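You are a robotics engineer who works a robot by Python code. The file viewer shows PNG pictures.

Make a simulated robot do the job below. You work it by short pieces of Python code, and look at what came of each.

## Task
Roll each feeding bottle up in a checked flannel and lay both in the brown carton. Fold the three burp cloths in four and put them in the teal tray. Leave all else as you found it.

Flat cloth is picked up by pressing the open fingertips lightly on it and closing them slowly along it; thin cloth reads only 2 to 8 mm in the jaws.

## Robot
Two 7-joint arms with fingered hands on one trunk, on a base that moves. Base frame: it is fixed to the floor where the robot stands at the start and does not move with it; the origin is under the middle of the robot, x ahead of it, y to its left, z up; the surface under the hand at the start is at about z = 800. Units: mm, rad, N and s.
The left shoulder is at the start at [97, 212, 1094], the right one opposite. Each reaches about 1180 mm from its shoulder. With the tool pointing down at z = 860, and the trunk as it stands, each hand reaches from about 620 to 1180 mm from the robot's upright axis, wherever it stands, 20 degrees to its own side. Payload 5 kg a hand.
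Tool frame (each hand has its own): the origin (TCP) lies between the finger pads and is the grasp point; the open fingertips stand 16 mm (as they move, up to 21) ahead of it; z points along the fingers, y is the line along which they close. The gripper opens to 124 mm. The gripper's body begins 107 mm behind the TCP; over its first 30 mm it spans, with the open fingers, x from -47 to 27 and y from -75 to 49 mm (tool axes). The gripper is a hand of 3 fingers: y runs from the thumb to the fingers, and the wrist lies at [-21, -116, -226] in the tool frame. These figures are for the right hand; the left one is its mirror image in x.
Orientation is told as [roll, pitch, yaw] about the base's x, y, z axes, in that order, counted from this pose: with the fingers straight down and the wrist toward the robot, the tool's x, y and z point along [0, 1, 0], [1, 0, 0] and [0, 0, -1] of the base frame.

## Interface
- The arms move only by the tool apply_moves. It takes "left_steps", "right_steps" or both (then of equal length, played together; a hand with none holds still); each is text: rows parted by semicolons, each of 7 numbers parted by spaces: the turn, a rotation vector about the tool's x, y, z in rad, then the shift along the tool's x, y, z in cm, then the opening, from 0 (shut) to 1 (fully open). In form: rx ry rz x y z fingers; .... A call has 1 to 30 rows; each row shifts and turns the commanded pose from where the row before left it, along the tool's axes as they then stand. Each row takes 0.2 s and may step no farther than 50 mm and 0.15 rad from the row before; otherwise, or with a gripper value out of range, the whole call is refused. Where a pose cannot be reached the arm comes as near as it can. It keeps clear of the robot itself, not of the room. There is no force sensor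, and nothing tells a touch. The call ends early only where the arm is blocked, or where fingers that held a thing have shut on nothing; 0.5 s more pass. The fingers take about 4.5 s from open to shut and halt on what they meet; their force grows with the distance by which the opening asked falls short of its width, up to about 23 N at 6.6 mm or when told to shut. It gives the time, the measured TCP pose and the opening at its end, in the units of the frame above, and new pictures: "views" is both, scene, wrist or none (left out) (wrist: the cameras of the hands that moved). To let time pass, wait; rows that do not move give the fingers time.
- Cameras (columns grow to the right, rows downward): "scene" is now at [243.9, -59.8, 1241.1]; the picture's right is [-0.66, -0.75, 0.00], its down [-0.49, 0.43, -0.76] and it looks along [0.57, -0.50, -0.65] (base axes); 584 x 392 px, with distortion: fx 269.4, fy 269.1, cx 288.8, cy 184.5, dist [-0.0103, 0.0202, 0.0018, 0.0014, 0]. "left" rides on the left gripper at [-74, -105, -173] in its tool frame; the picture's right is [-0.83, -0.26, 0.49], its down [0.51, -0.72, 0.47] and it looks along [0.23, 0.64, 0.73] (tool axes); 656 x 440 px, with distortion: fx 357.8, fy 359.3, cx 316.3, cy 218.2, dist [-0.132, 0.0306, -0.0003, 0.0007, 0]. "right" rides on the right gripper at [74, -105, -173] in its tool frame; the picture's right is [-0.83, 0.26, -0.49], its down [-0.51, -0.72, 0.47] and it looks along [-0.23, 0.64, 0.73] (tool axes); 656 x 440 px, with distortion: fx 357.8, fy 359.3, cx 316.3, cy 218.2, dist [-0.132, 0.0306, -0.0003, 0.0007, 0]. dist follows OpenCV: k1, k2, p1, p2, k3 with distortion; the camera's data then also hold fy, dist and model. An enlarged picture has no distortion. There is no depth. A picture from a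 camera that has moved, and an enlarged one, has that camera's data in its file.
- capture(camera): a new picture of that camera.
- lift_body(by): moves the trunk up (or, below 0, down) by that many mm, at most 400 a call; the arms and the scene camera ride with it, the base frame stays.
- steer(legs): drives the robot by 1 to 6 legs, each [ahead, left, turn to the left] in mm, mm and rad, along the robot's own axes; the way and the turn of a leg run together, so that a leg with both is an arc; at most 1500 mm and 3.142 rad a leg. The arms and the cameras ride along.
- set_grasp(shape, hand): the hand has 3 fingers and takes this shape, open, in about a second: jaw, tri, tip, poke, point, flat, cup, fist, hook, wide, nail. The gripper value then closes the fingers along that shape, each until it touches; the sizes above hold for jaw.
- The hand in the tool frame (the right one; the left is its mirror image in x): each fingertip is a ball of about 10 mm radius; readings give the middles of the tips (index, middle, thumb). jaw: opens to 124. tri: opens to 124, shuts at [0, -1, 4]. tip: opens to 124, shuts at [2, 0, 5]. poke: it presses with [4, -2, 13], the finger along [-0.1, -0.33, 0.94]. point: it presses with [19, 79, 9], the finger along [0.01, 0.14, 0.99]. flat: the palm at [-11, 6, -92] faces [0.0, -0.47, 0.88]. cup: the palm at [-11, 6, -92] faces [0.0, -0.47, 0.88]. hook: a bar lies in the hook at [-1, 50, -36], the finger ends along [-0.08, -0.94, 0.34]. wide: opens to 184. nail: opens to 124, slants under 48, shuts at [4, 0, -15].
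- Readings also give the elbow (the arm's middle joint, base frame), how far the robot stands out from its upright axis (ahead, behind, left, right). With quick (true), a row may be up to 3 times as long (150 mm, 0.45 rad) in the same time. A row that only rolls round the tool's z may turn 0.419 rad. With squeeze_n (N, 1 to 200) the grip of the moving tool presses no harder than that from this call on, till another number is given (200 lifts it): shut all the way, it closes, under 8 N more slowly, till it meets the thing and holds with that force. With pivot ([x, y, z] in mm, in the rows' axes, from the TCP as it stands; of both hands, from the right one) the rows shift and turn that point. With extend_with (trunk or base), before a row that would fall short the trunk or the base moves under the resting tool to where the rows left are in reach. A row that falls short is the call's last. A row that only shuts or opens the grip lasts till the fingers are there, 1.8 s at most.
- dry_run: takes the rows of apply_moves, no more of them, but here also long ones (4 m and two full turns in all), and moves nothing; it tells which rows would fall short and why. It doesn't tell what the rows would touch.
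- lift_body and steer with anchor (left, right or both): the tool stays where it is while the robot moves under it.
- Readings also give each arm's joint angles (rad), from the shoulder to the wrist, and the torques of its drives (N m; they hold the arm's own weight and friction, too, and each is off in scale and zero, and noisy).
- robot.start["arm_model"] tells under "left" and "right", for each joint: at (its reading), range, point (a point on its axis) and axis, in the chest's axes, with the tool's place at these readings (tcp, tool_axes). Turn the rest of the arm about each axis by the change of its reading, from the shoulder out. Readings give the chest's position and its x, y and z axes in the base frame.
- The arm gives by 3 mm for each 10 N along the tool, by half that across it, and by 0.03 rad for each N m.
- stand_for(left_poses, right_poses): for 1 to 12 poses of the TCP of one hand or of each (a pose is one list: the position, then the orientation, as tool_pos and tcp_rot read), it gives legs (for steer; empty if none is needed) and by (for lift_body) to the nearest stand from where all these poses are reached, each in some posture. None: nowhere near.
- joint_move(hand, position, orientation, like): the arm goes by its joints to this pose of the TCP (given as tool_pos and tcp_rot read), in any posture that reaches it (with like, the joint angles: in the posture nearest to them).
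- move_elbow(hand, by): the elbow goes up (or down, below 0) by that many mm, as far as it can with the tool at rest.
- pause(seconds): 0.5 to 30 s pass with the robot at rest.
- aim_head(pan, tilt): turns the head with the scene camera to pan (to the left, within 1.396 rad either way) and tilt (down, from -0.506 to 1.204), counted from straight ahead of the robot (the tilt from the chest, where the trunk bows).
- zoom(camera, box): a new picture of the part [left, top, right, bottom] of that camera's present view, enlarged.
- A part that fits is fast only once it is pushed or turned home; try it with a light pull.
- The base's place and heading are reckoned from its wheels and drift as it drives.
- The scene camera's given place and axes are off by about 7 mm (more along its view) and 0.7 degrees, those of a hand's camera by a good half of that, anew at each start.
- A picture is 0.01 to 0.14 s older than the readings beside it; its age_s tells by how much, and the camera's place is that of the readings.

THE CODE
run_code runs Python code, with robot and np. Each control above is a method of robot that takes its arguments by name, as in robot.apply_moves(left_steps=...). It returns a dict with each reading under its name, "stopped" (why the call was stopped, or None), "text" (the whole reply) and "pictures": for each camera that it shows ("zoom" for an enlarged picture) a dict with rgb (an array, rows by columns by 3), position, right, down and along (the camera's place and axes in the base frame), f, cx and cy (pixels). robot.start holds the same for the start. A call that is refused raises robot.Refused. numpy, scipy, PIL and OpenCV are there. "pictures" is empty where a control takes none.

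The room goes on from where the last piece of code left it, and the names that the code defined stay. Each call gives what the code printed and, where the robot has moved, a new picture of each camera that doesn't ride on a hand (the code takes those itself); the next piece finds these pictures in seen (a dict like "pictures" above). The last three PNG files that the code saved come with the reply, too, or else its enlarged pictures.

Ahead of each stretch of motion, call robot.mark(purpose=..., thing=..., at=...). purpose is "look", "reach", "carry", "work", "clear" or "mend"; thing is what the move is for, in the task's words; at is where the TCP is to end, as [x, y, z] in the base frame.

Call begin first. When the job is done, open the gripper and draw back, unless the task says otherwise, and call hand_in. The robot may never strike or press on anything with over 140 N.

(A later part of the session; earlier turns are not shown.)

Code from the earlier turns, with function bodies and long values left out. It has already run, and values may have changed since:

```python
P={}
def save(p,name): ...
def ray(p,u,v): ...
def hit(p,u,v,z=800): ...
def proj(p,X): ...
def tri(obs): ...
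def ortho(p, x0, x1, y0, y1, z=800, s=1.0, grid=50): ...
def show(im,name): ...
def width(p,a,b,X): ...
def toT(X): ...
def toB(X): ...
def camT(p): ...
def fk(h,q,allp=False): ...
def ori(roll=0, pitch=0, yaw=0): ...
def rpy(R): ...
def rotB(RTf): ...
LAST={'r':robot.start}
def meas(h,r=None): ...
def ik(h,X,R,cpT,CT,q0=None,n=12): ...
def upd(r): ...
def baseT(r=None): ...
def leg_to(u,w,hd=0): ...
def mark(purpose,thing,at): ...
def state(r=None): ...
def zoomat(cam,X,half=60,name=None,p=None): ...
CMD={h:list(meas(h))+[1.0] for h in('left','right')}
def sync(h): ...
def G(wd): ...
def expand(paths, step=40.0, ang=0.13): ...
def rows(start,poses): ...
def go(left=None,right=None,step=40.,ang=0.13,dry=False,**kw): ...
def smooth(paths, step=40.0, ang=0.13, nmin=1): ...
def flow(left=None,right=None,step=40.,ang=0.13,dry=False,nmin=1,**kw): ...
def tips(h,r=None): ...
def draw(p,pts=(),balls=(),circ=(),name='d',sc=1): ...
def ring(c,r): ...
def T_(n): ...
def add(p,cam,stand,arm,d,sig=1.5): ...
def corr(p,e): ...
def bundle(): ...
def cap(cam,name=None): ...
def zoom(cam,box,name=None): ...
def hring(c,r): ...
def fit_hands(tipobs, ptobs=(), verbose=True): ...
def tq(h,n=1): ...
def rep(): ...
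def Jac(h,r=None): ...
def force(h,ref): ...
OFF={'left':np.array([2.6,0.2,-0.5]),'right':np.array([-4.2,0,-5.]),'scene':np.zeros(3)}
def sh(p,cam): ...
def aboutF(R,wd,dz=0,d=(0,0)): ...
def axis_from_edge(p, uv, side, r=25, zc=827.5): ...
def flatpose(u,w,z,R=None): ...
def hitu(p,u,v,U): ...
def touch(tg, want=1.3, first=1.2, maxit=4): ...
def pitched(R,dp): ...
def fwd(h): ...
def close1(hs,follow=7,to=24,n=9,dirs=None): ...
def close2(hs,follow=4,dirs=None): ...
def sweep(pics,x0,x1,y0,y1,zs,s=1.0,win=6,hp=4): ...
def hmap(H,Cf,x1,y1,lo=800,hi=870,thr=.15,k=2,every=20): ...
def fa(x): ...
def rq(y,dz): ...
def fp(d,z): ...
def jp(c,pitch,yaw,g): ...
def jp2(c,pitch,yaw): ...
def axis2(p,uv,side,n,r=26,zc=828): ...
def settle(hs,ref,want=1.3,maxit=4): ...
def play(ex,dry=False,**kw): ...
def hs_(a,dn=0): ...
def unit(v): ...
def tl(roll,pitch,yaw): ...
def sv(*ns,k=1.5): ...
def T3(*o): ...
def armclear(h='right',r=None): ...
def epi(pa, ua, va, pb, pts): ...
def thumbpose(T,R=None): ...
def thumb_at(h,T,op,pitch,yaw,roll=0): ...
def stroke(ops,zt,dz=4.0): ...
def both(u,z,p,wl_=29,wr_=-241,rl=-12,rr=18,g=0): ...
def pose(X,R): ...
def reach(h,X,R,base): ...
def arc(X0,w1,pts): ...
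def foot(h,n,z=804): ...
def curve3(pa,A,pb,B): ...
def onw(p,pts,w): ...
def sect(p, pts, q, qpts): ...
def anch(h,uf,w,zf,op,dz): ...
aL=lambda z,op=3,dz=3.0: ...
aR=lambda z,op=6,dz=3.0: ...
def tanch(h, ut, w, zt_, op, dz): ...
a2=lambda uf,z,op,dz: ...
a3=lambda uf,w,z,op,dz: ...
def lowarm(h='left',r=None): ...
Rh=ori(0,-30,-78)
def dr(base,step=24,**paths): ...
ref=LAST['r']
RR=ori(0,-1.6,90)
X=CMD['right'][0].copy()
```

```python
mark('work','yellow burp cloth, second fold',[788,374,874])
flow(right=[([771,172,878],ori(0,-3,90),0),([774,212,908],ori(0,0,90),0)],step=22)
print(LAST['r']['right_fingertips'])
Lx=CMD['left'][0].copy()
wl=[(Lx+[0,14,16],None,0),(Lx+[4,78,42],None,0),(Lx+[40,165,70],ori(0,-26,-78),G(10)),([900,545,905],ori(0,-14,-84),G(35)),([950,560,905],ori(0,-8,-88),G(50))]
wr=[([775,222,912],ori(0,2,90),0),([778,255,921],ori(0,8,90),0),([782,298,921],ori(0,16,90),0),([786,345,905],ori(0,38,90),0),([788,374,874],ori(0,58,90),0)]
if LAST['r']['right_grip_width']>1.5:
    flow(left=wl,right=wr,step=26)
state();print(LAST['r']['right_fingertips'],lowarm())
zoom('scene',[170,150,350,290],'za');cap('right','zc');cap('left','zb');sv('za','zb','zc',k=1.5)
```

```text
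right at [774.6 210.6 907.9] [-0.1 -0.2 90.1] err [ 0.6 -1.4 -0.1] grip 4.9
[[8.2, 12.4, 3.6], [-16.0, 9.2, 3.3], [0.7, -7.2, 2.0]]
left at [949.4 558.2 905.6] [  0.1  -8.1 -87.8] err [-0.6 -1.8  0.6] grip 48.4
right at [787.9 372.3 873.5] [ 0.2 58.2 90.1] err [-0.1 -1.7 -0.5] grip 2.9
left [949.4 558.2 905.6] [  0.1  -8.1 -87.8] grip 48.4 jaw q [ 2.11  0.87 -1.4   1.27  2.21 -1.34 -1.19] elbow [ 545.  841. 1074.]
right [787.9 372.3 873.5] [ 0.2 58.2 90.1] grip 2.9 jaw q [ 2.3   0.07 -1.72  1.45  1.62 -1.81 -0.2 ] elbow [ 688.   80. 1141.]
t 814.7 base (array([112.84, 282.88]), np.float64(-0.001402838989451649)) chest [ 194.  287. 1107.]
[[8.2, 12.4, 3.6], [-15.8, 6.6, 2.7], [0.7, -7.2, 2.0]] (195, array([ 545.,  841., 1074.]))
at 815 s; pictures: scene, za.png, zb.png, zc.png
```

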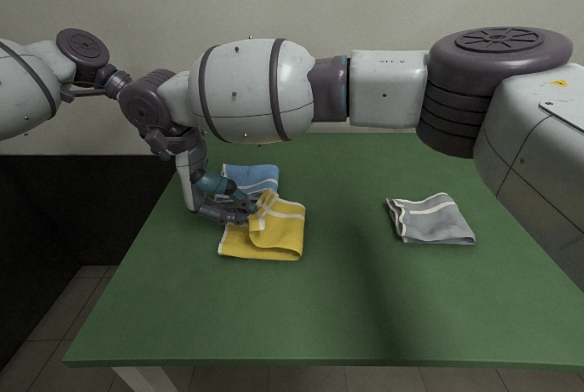

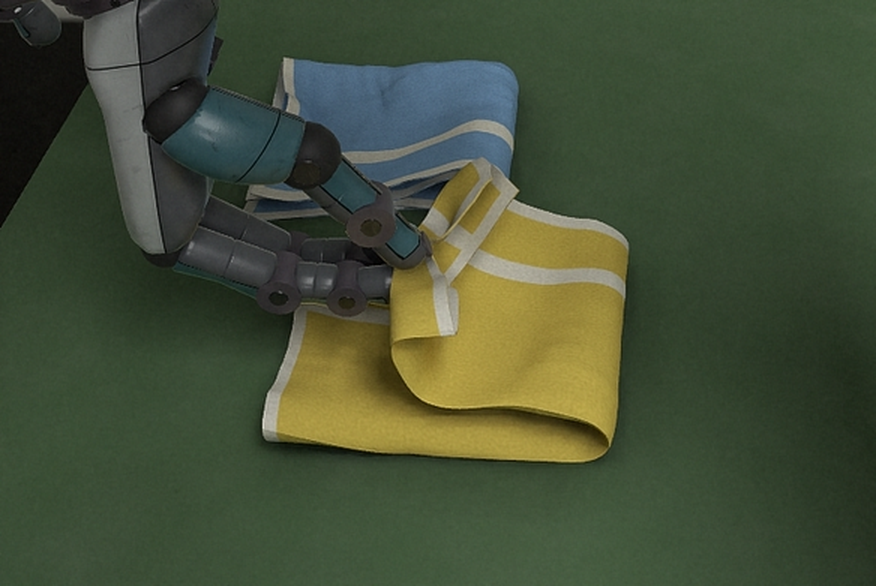

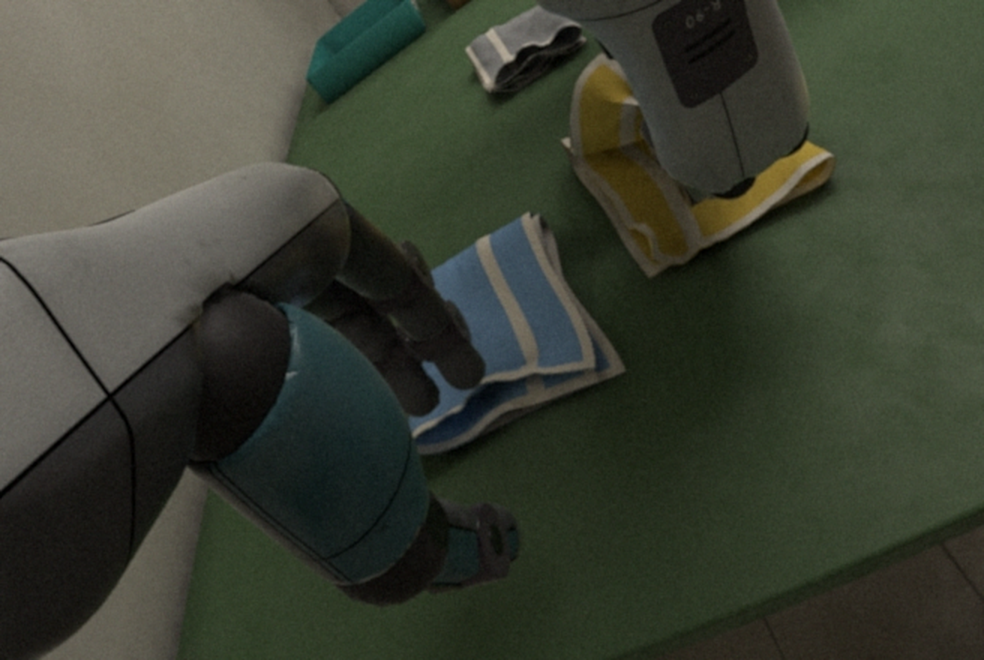

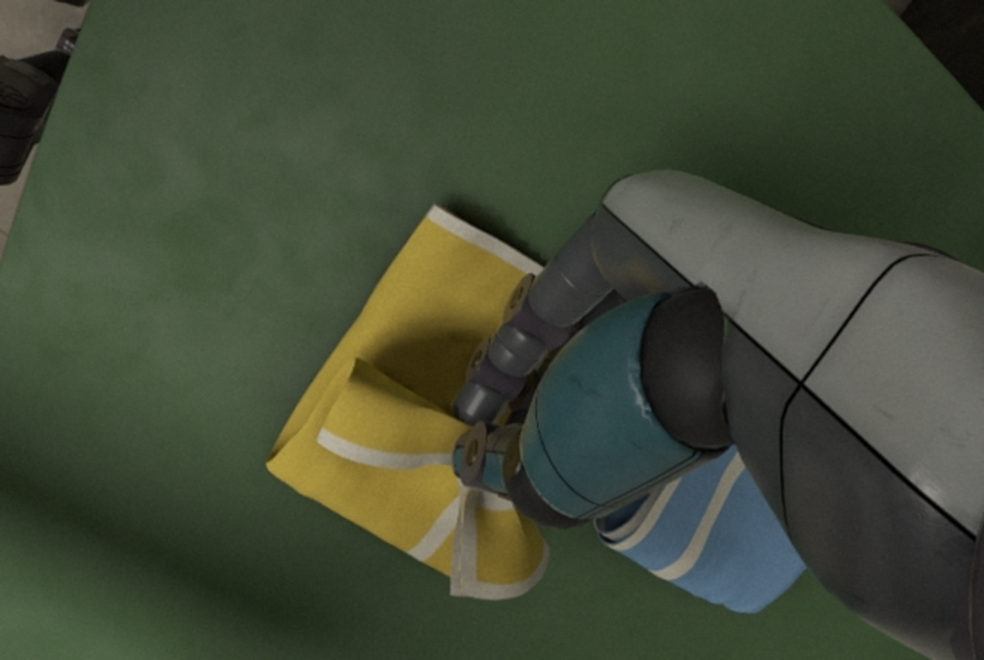

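```python
k=1.5;za=P['za'];zc=sh(P['zc'],'right')
print('NL tube',T3((za,263,432),(zc,434,205)),'spine near',T3((za,612,440),(zc,267,465)),'stripe at spine',T3((za,624,290),(zc,414,558)))
print('wing near',T3((za,456,334),(zc,318,440)),'kink',T3((za,392,343),(zc,356,359)),'wing far',T3((za,518,190),(zc,451,594)))
for p in (66,72,80):
    print(p,go(right=[([788,388,870],ori(0,p,90),0,3)],dry=True)['text'].split('\n')[0][:150])
```

```text
NL tube (array([721.08, 430.06, 819.14]), [0.1, 0.1]) spine near (array([718.12, 268.28, 817.16]), [0.0, 0.0]) stripe at spine (array([814.77, 258.09, 819.56]), [0.6, 0.6])
wing near (array([728.48, 338.55, 875.63]), [0.9, 0.9]) kink (array([727.06, 369.75, 868.07]), [4.3, 4.3]) wing far (array([805.8 , 313.14, 893.16]), [1.3, 1.3])
3 rows: every row is in reach
right fingertips at the last pose, as now bent (base frame): [[859.0, 147.0, 858.0], [880.0, 139.0, 863.0], [864.0, 139.0, 876.0]]
66 every row is in reach
3 rows: every row is in reach
right fingertips at the last pose, as now bent (base frame): [[858.0, 146.0, 858.0], [880.0, 139.0, 863.0], [864.0, 140.0, 876.0]]
72 every row is in reach
3 rows: every row is in reach
right fingertips at the last pose, as now bent (base frame): [[858.0, 144.0, 858.0], [880.0, 138.0, 863.0], [864.0, 141.0, 877.0]]
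80 every row is in reach
at 815 s; pictures: scene
```

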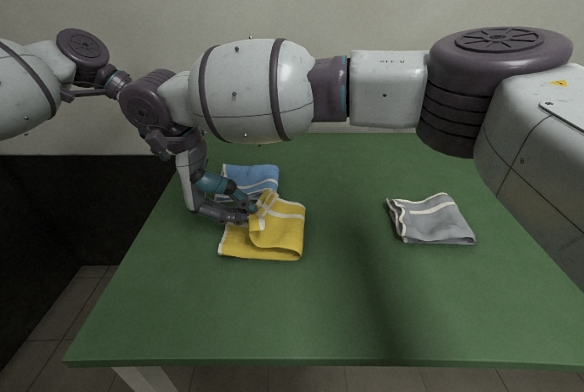

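```python
go(right=[([787,389,873],ori(0,74,90),0,3)],squeeze_n=14)
zoom('scene',[170,150,350,290],'zd')
go(right=[([787,393,880],None,G(32),5)],squeeze_n=14)
zoom('scene',[170,150,350,290],'za');cap('right','zc');sv('zd','za','zc',k=1.5)
```

```text
right at [787.2 386.7 873.1] [-0.7 74.1 89. ] err [ 0.2 -2.3  0.1] grip 2.3
right at [787.  392.  879.7] [-0.6 74.1 89.2] err [ 0.  -1.  -0.3] grip 30.7
at 817 s; pictures: scene, zd.png, za.png, zc.png
```

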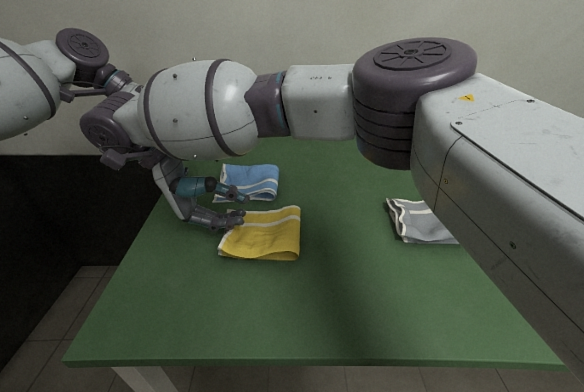

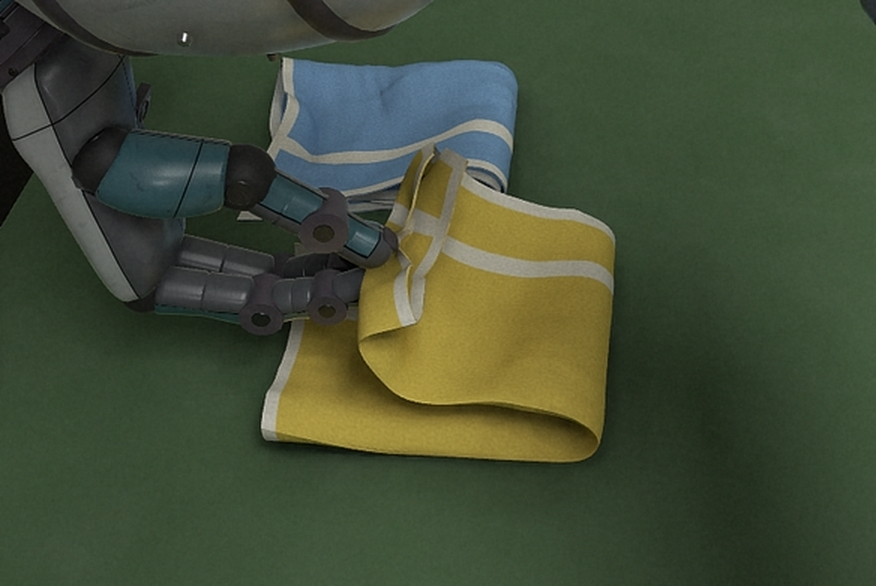

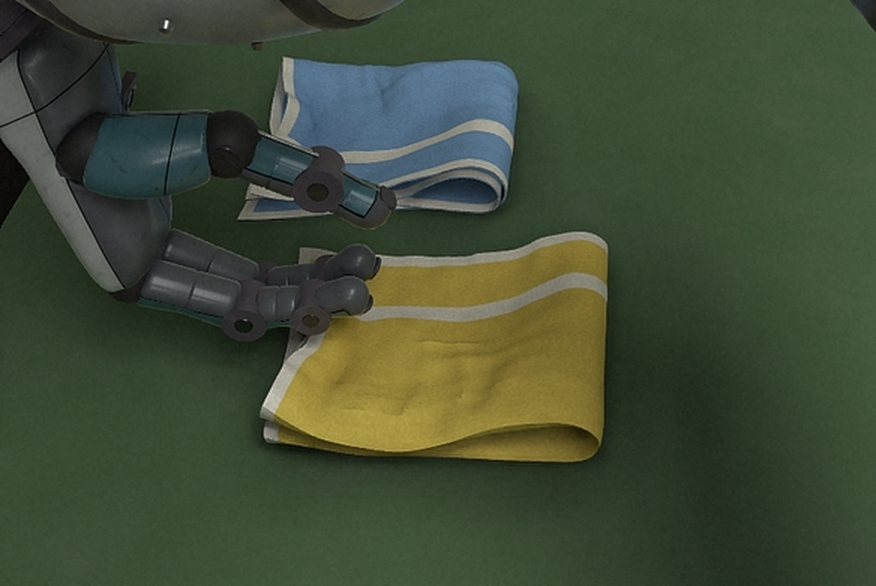

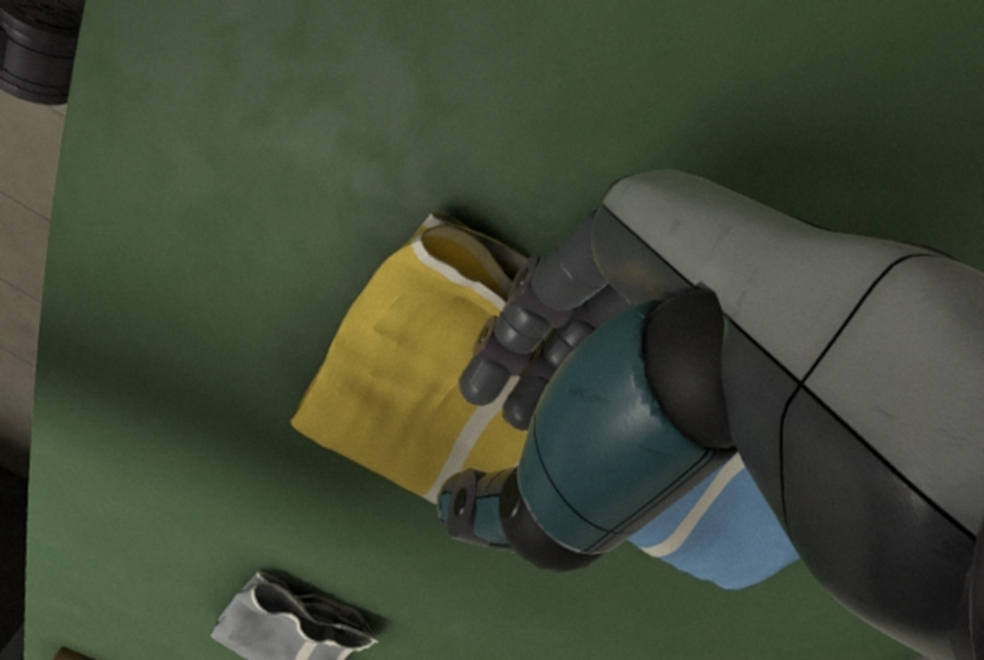

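```python
mark('reach','folded yellow and blue burp cloths',[748,352,868])
wr=[([785,396,908],ori(0,62,88),G(38)),([765,380,925],ori(0,25,55),G(48)),([750,358,900],ori(0,2,12),G(50)),([748,352,872],ori(0,-2,0),G(50))]
wl=[([950,558,905],ori(0,-8,-88),G(50)),([952,520,900],ori(0,-5,-89),G(52)),([955,465,885],ori(0,-3,-90),G(52)),([955,449,864],ori(0,-2,-90),G(52))]
flow(left=wl,right=wr,step=34,ang=.14)
state();print(lowarm(),lowarm('right'))
zoom('right',[100,100,560,440],'zc');zoom('scene',[170,140,350,290],'za');zoom('left',[180,130,620,440],'zb');sv('za','zb','zc',k=1.6)
```

```text
left at [954.5 448.3 864.7] [ -0.   -2.2 -89.7] err [-0.5 -0.7  0.7] grip 51.6
right at [747.7 350.9 871.9] [-0.  -2.2  0. ] err [-0.3 -1.1 -0.1] grip 50.2
left [954.5 448.3 864.7] [ -0.   -2.2 -89.7] grip 51.6 jaw q [ 2.11  0.73 -1.45  1.33  2.07 -1.25 -1.05] elbow [ 591.  790. 1066.]
right [747.7 350.9 871.9] [-0.  -2.2  0. ] grip 50.2 jaw q [ 2.37  0.46 -1.75  2.19  0.96 -1.53  1.78] elbow [ 649. -107. 1164.]
t 821.2 base (array([112.91, 283.01]), np.float64(-0.001402838989451649)) chest [ 194.  287. 1106.]
(180, array([ 591.,  790., 1066.])) (211, array([ 649., -107., 1164.]))
at 821 s; pictures: scene, za.png, zb.png, zc.png
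```

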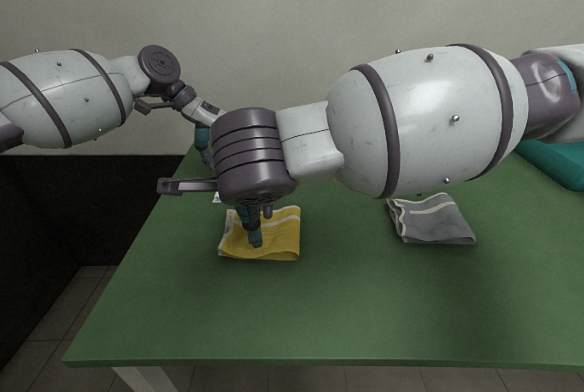

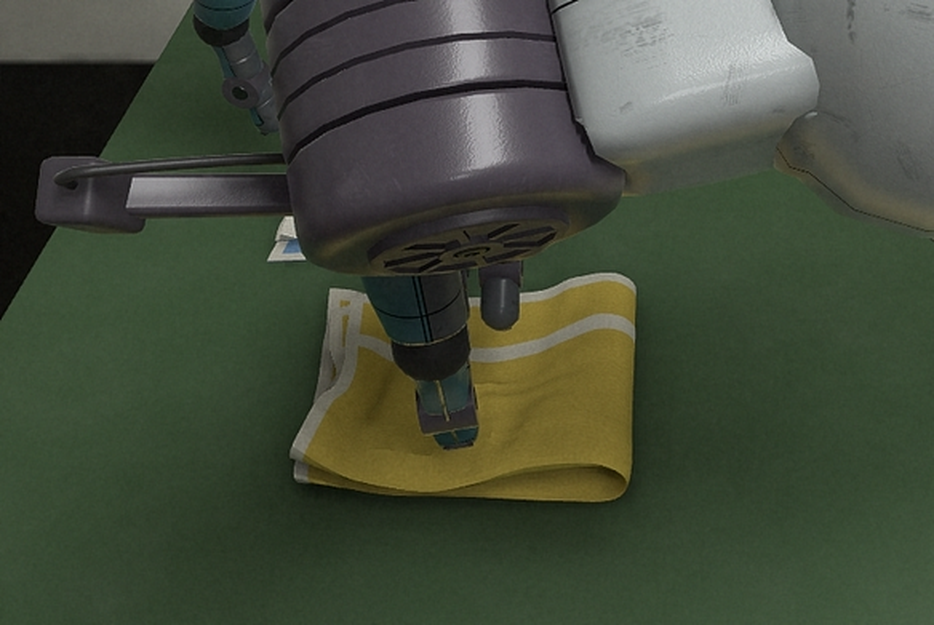

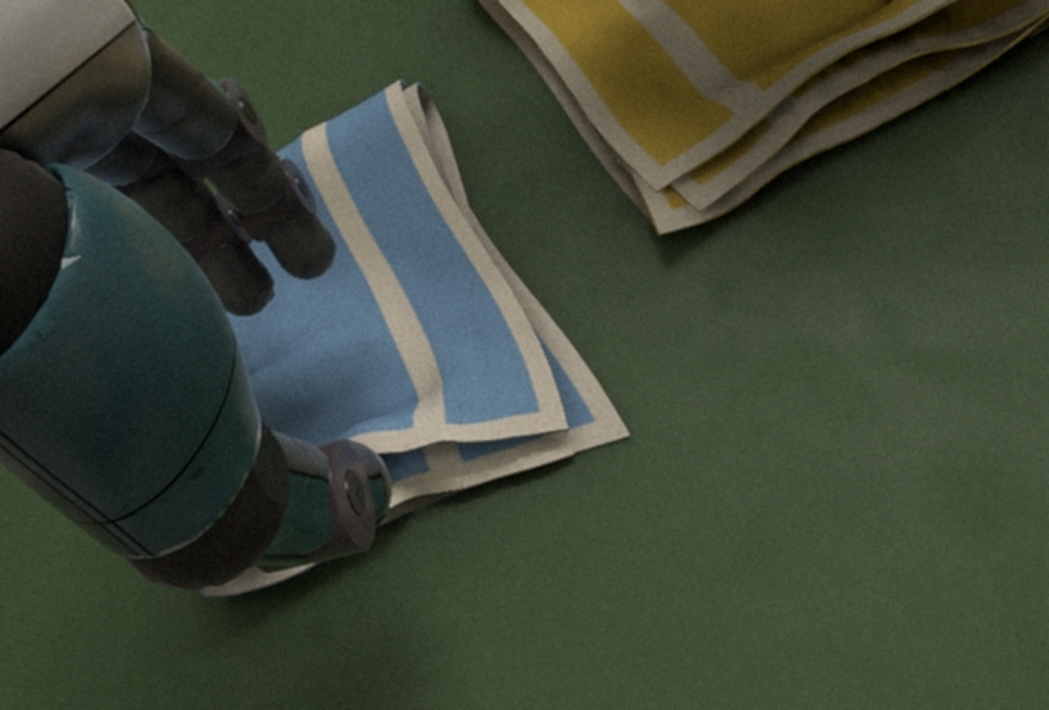

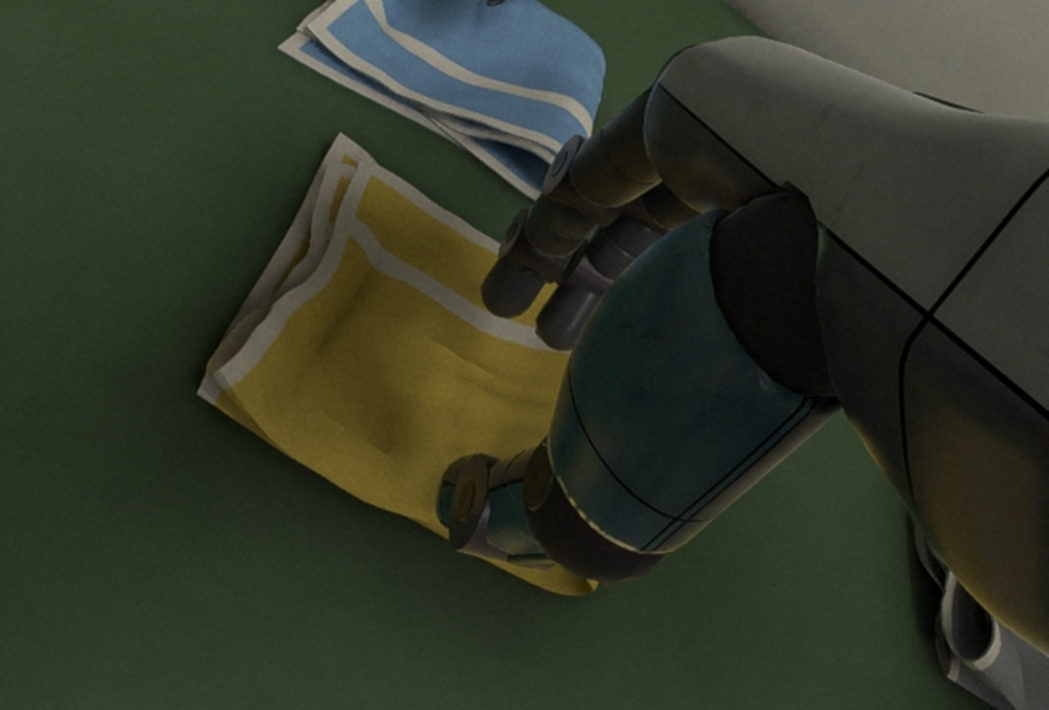

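```python
k=1.6;za=P['za'];zc=sh(P['zc'],'right');zb=sh(P['zb'],'left')
print('blue NL',T3((zb,629,435),(zc,277,47)),'top corner',T3((zb,567,430),(zc,299,26)))
print('blue low edge',[hit(zb,u/k,v/k,804).round() for u,v in[(570,456),(460,490),(385,522)]],'top',[hit(zb,385/k,453/k,z).round() for z in (812,820,828)],'tube',hit(zb,205/k,595/k,815).round())
print('yellow near edge',[hit(za,u/k,v/k,808).round() for u,v in[(310,485),(400,496),(470,498),(560,500),(615,500)]],[hit(zc,u/k,v/k,812).round() for u,v in[(280,450),(370,505),(445,538),(570,596)]])
print('yellow corners',T3((za,294,480),(zc,197,392)),T3((za,330,289),(zc,340,133)),T3((za,631,480),(zc,598,585)))
print(tips('right')+OFF['right'],tips('left')+OFF['left'])
```

```text
blue NL (array([891.23, 483.39, 795.25]), [0.0, 0.0]) top corner (array([905.31, 478.92, 803.31]), [1.7, 1.7])
blue low edge [array([909., 485., 804.]), array([944., 480., 804.]), array([971., 480., 804.])] top [array([961., 463., 812.]), array([958., 466., 820.]), array([955., 470., 828.])] tube [1035.  480.  815.]
yellow near edge [array([722., 424., 808.]), array([716., 380., 808.]), array([715., 347., 808.]), array([714., 305., 808.]), array([714., 280., 808.])] [array([712., 397., 812.]), array([708., 362., 812.]), array([709., 333., 812.]), array([710., 280., 812.])]
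yellow corners (array([713.59, 427.88, 821.97]), [0.7, 0.7]) (array([839.86, 434.47, 822.93]), [2.1, 2.1]) (array([716.02, 272.71, 818.36]), [0.8, 0.8])
[[777.66 359.98 863.1 ]
 [777.98 336.78 862.91]
 [708.56 350.54 862.07]] [[948.29 413.7  860.25]
 [973.   413.34 860.47]
 [956.91 485.49 859.86]]
at 821 s; pictures: none, as the robot has not moved
```

```python
mark('work','folded yellow and blue burp cloths',[739,352,822])
ref=LAST['r'];RR=ori(0,-2.9,0);RL=ori(0,-2.5,-90)
go(right=[([739,352,848],RR,G(51),2),([739,352,832],RR,G(51),2)],left=[([955,450.5,842],RL,G(52),2),([955,450.5,826],RL,G(52),2)])
print(touch({'right':([739,352],822.0,RR),'left':([955,450.5],815.5,RL)},want=1.3))
for h in ('left','right'): print(LAST['r'][h+'_fingertips'],tips(h))
zoom('right',[130,170,470,440],'zc');zoom('left',[200,170,540,440],'zb');sv('zb','zc',k=1.5)
```

```text
left at [954.7 449.8 826.1] [ -0.1  -2.2 -89.7] err [-0.3 -0.7  0.1] grip 51.6
right at [739.8 351.1 831.3] [-0.1 -2.7  0. ] err [ 0.8 -0.9 -0.7] grip 51.0
left at [954.6 449.7 814.9] [  0.   -2.2 -89.8] err [-0.4 -0.8  0.6] grip 51.6
right at [739.4 350.6 821.3] [-0.1 -2.7  0. ] err [ 0.4 -1.4  0.5] grip 51.3
   right z 821.3 err 0.5 F 3.2
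   left z 814.9 err 0.6 F -0.4
left at [954.3 449.7 814.7] [  0.   -2.2 -89.8] err [-0.7 -0.8  1.1] grip 51.6
right at [739.5 350.6 821.5] [ 0.  -2.6 -0. ] err [ 0.5 -1.4  1.5] grip 51.0
   right z 821.5 err 1.5 F 5.2
   left z 814.7 err 1.1 F 1.8
{'right': np.float64(821.4999999999999), 'left': np.float64(814.6999999999999)}
[[-9.0, 34.6, 5.3], [15.7, 35.1, 5.1], [0.0, -37.1, 2.9]] [[945.41 414.92 810.75]
 [970.12 414.51 810.97]
 [954.17 486.69 810.36]]
[[8.2, 35.1, 4.8], [-15.4, 34.6, 5.3], [-0.1, -36.3, 2.9]] [[774.81 358.79 818.28]
 [774.32 335.19 817.76]
 [703.39 350.52 816.97]]
at 824 s; pictures: scene, zb.png, zb.png, zc.png
```

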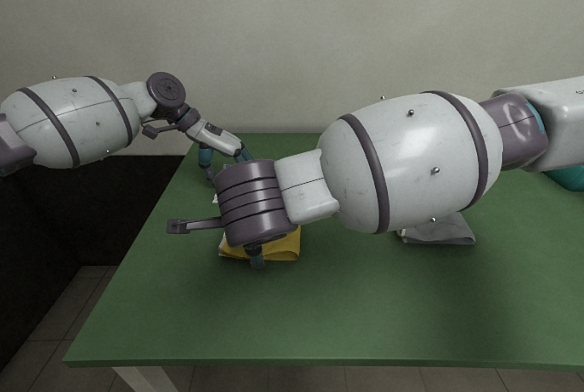

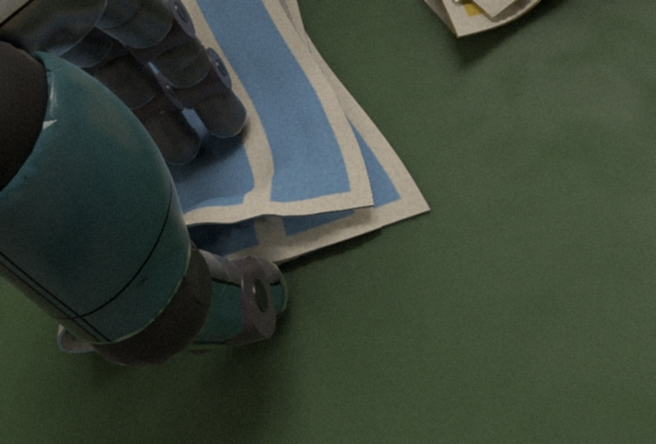

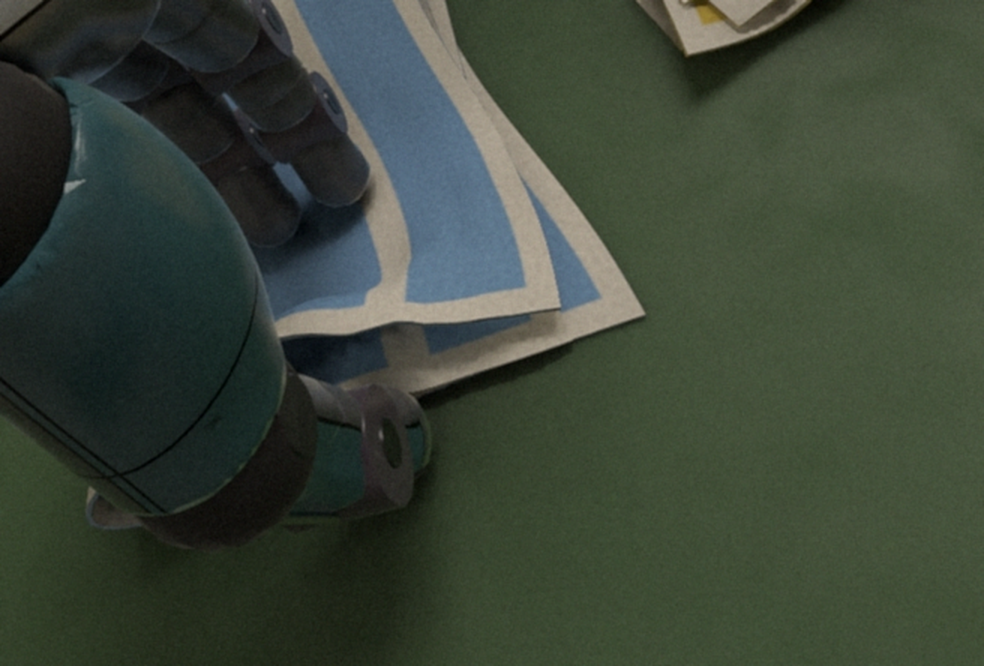

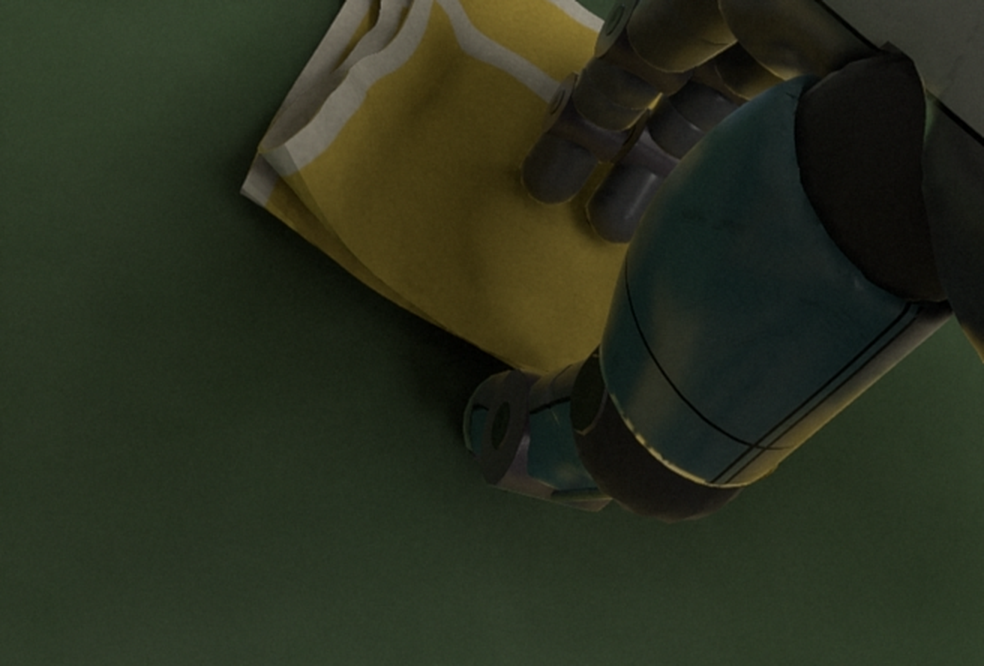

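```python
Xl=CMD['left'][0].copy();Xr=CMD['right'][0].copy()
go(left=[(Xl+[0,-1,0.0],ori(0,-2.9,-90),G(52),1),(Xl+[0,-13,-0.2],ori(0,-3.6,-90),G(26),10)],right=[(Xr+[1,0,0.3],ori(0,-3.0,0),G(51),1),(Xr+[13,0,0.0],ori(0,-3.6,0),G(26),10)],squeeze_n=12)
for h in ('left','right'): print(LAST['r'][h+'_fingertips'],tips(h))
zoom('right',[130,170,470,440],'zc');zoom('left',[200,170,540,440],'zb');zoom('scene',[200,215,320,290],'za');sv('za','zb','zc',k=1.5)
```

```text
left at [954.3 436.5 813.9] [  0.1  -3.6 -89.7] err [-0.7 -1.   0.5] grip 21.8
right at [752.2 350.9 820.2] [ 0.1 -3.6  0. ] err [ 0.2 -1.1  0.2] grip 24.1
[[-8.7, 16.1, 3.3], [16.1, 20.8, 3.8], [-1.7, -14.3, 2.2]] [[945.7  420.15 811.6 ]
 [970.53 415.56 811.45]
 [952.54 450.6  810.8 ]]
[[7.8, 15.9, 3.4], [-14.8, 20.2, 4.1], [1.4, -13.1, 1.5]] [[768.24 358.76 817.82]
 [772.59 336.17 817.35]
 [739.18 352.34 817.88]]
at 828 s; pictures: scene, za.png, zb.png, zc.png
```

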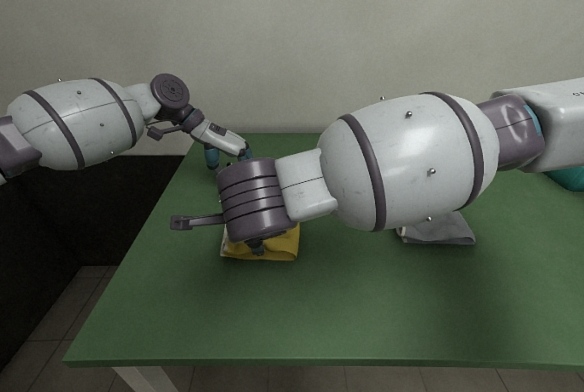

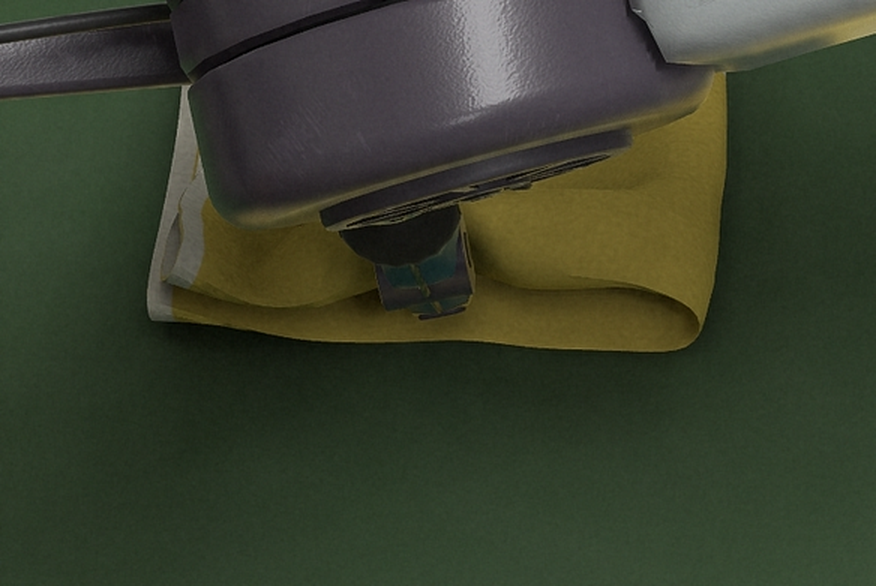

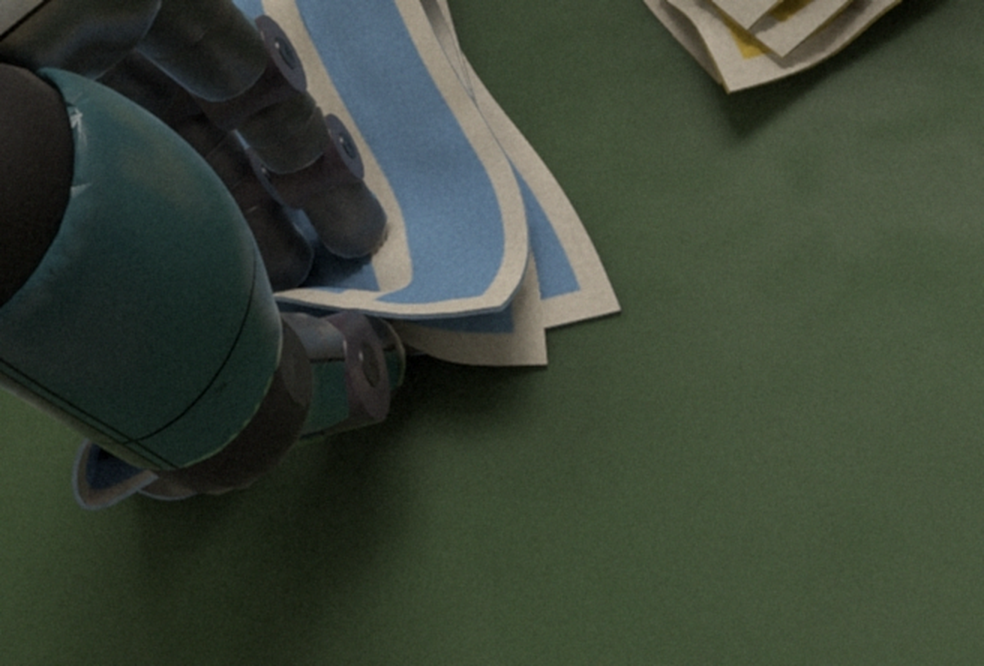

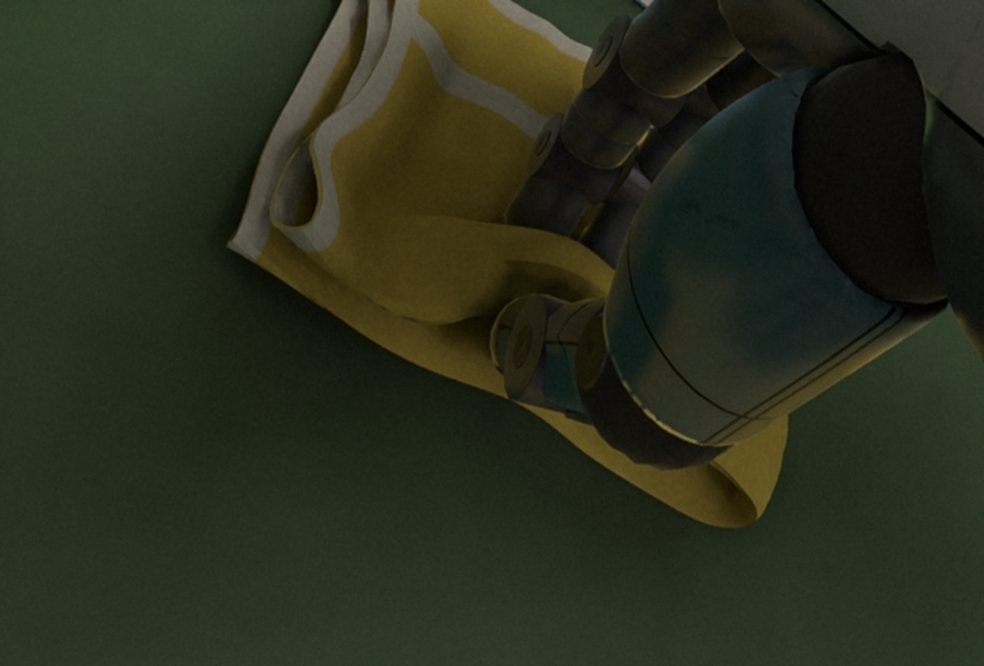

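```python
k=1.5;zb=sh(P['zb'],'left')
print([hit(zb,u/k,v/k,803).round() for u,v in[(620,311),(547,328)]],[hit(zb,547/k,364/k,z).round() for z in (805,815,825)])
print(tips('left')+OFF['left'])
zoom('left',[300,290,440,400],'zb');zoom('left',[200,290,340,400],'zd');zoom('right',[180,0,330,110],'zc');zoom('scene',[185,150,235,200],'za');sv('zb','zd','za',k=1.3)
```

```text
[array([896., 471., 803.]), array([912., 467., 803.])] [array([915., 475., 805.]), array([913., 479., 815.]), array([911., 483., 825.])]
[[948.3  420.35 811.1 ]
 [973.13 415.76 810.95]
 [955.14 450.8  810.3 ]]
at 828 s; pictures: zb.png, zd.png, za.png
```

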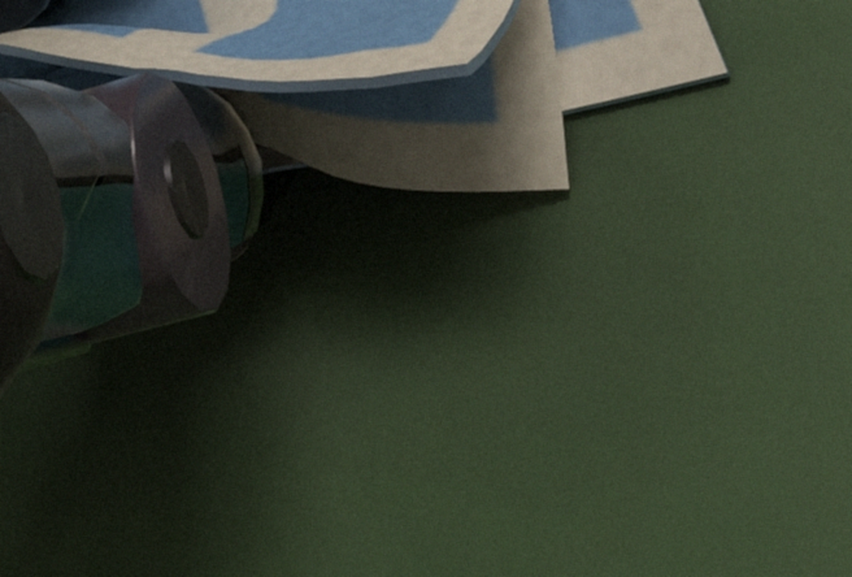

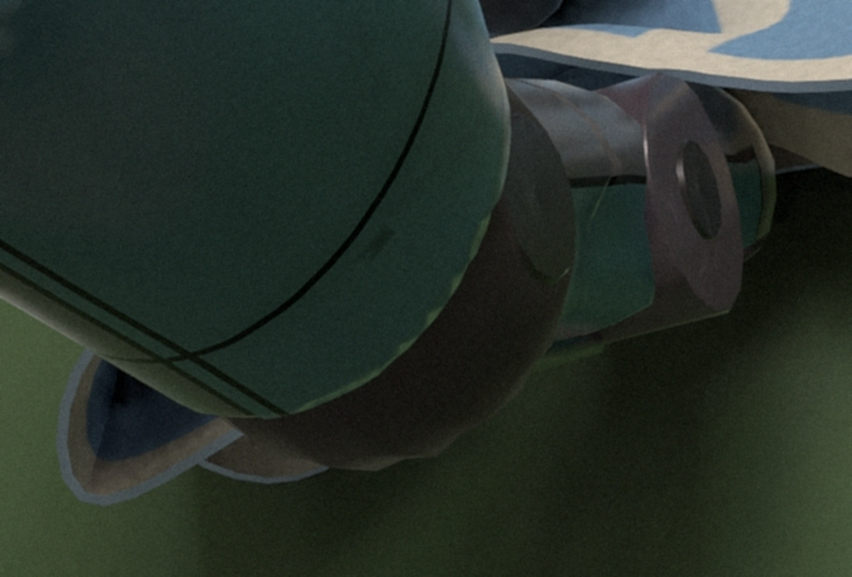

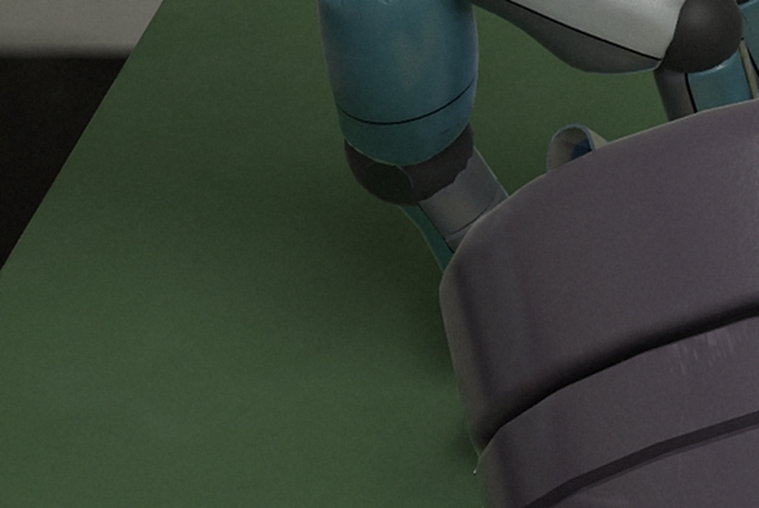

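```python
mark('mend','folded yellow burp cloth, lower fold missed',[739,352,821])
Xl=CMD['left'][0].copy()
go(left=[(Xl+[0,-3,-0.7],ori(0,-3.0,-90),G(14),4),(Xl+[0,-6,-1.0],ori(0,-3.0,-90),0,4),(Xl+[0,-6,-1.0],None,0,2)],
   right=[([745,352,823.2],ori(0,0.5,0),G(40),4),([738,352,823.2],ori(0,-0.5,0),G(54),4),([738.5,352,819.6],ori(0,-3.8,0),G(54),2)],squeeze_n=12)
for h in ('left','right'): print(LAST['r'][h+'_fingertips'],tips(h),force(h,ref))
zoom('right',[130,170,470,440],'zc');zoom('left',[200,170,540,440],'zb');zoom('scene',[200,215,320,290],'za');sv('za','zb','zc',k=1.5)
```

```text
left at [953.8 430.8 814.5] [  0.2  -3.  -89.7] err [-1.2 -0.7  2.1] grip 8.7
right at [738.5 351.  822. ] [ 0.2 -3.4  0.1] err [-0.  -1.   2.4] grip 53.4
[[-9.3, 11.9, 3.7], [15.6, 10.3, 2.5], [-0.6, -10.2, 1.6]] [[944.6  418.66 811.4 ]
 [969.48 420.46 812.59]
 [953.17 440.89 812.37]] (array([-0.3, -0. ,  3.5]), np.float64(3.5))
[[9.5, 37.2, 4.8], [-14.5, 35.9, 4.8], [-1.5, -38.1, 2.9]] [[775.86 360.59 819.43]
 [774.61 336.59 819.28]
 [700.6  349.46 816.85]] (array([3.5, 0.4, 1.8]), np.float64(4.9))
at 830 s; pictures: scene, za.png, zb.png, zc.png
```

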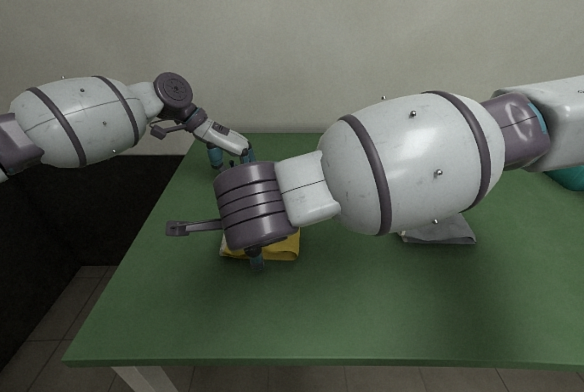

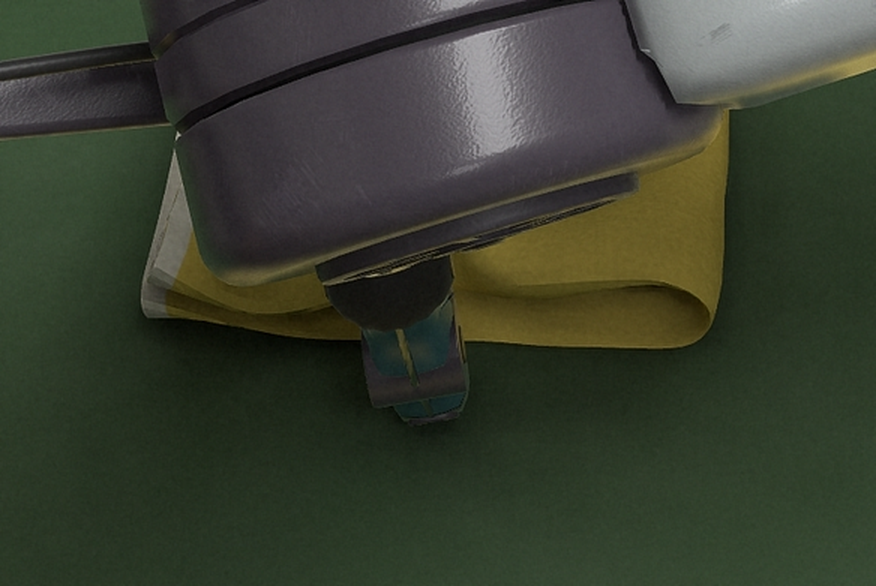

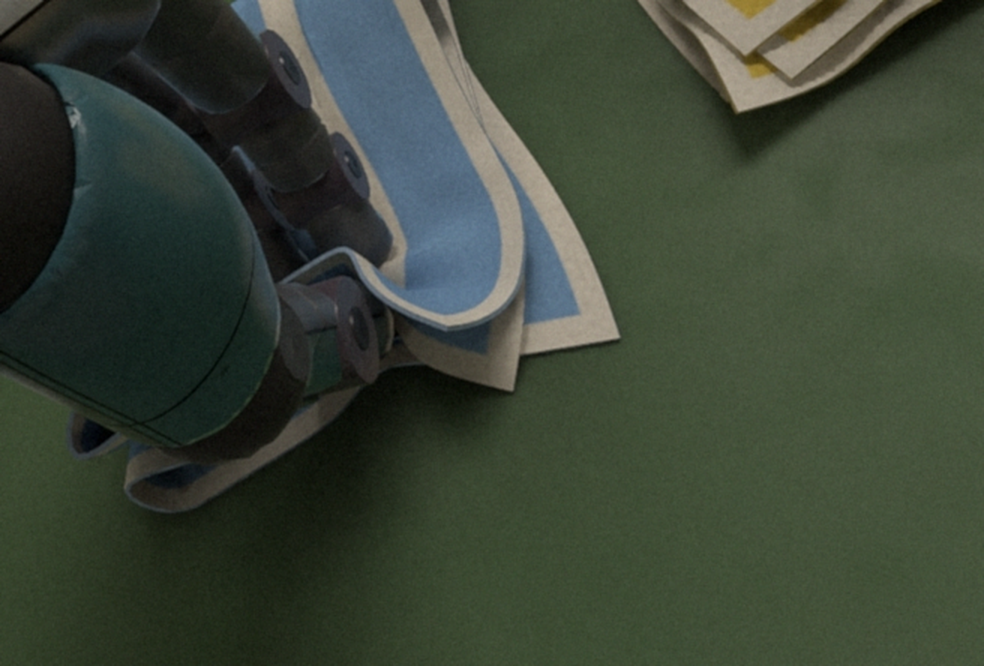

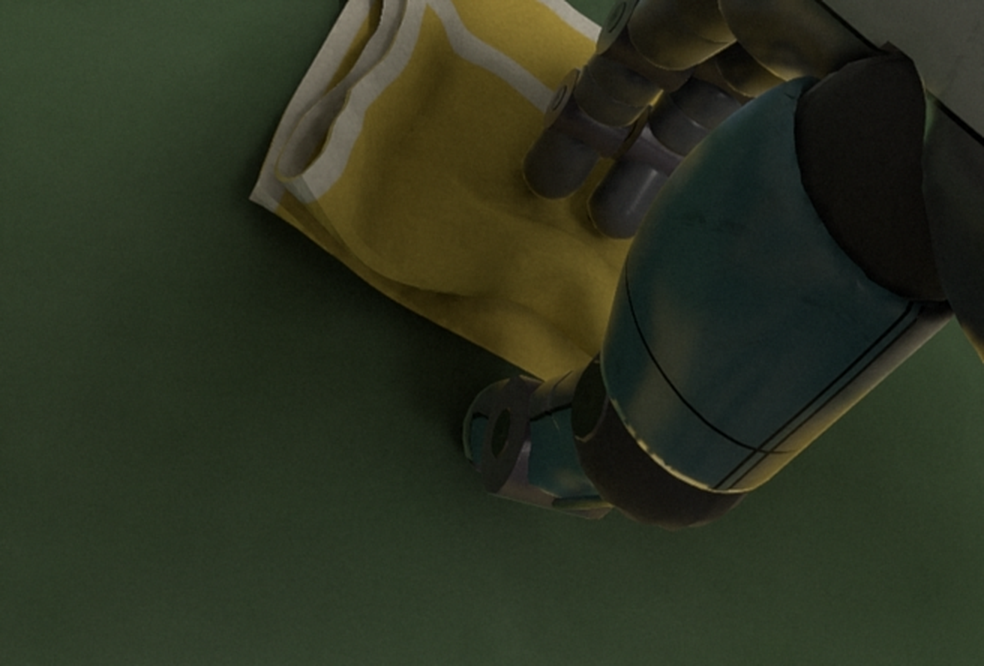

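```python
Xl=CMD['left'][0].copy()
go(right=[([747,352,821.6],ori(0,-3.6,0),G(50),2),([748,352,819.8],ori(0,-3.0,0),G(50),1),([759,352,818.6],ori(0,-5.2,0),G(26),10)],
   left=[(Xl+[0,0,2],None,0,2),(Xl+[0,0,4],None,0,1),(Xl+[0,0,25],None,0,10)],squeeze_n=14)
for h in ('left','right'): print(LAST['r'][h+'_fingertips'],tips(h),force(h,ref))
zoom('right',[130,170,470,440],'zc');zoom('left',[200,170,540,440],'zb');zoom('scene',[200,215,320,290],'za');sv('za','zb','zc',k=1.5)
```

```text
left at [954.6 430.4 837.9] [  0.1  -3.  -89.7] err [-0.4 -1.1  0.5] grip 8.4
right at [760.  351.1 821.6] [ 0.1 -5.1  0.1] err [ 1.  -0.9  3. ] grip 24.9
[[-7.4, 11.2, 3.3], [14.9, 9.7, 3.4], [-0.6, -10.2, 1.6]] [[947.23 418.99 835.17]
 [969.53 420.61 835.04]
 [953.92 440.49 835.77]] (array([ 0.3, -0.9, -1.4]), np.float64(-0.7))
[[7.7, 23.1, 4.8], [-16.1, 22.8, 5.1], [0.4, -19.8, 3.0]] [[783.46 358.89 818.89]
 [783.25 335.09 818.51]
 [740.59 351.48 816.85]] (array([8.2, 1.2, 2.1]), np.float64(9.5))
at 834 s; pictures: scene, za.png, zb.png, zc.png
```

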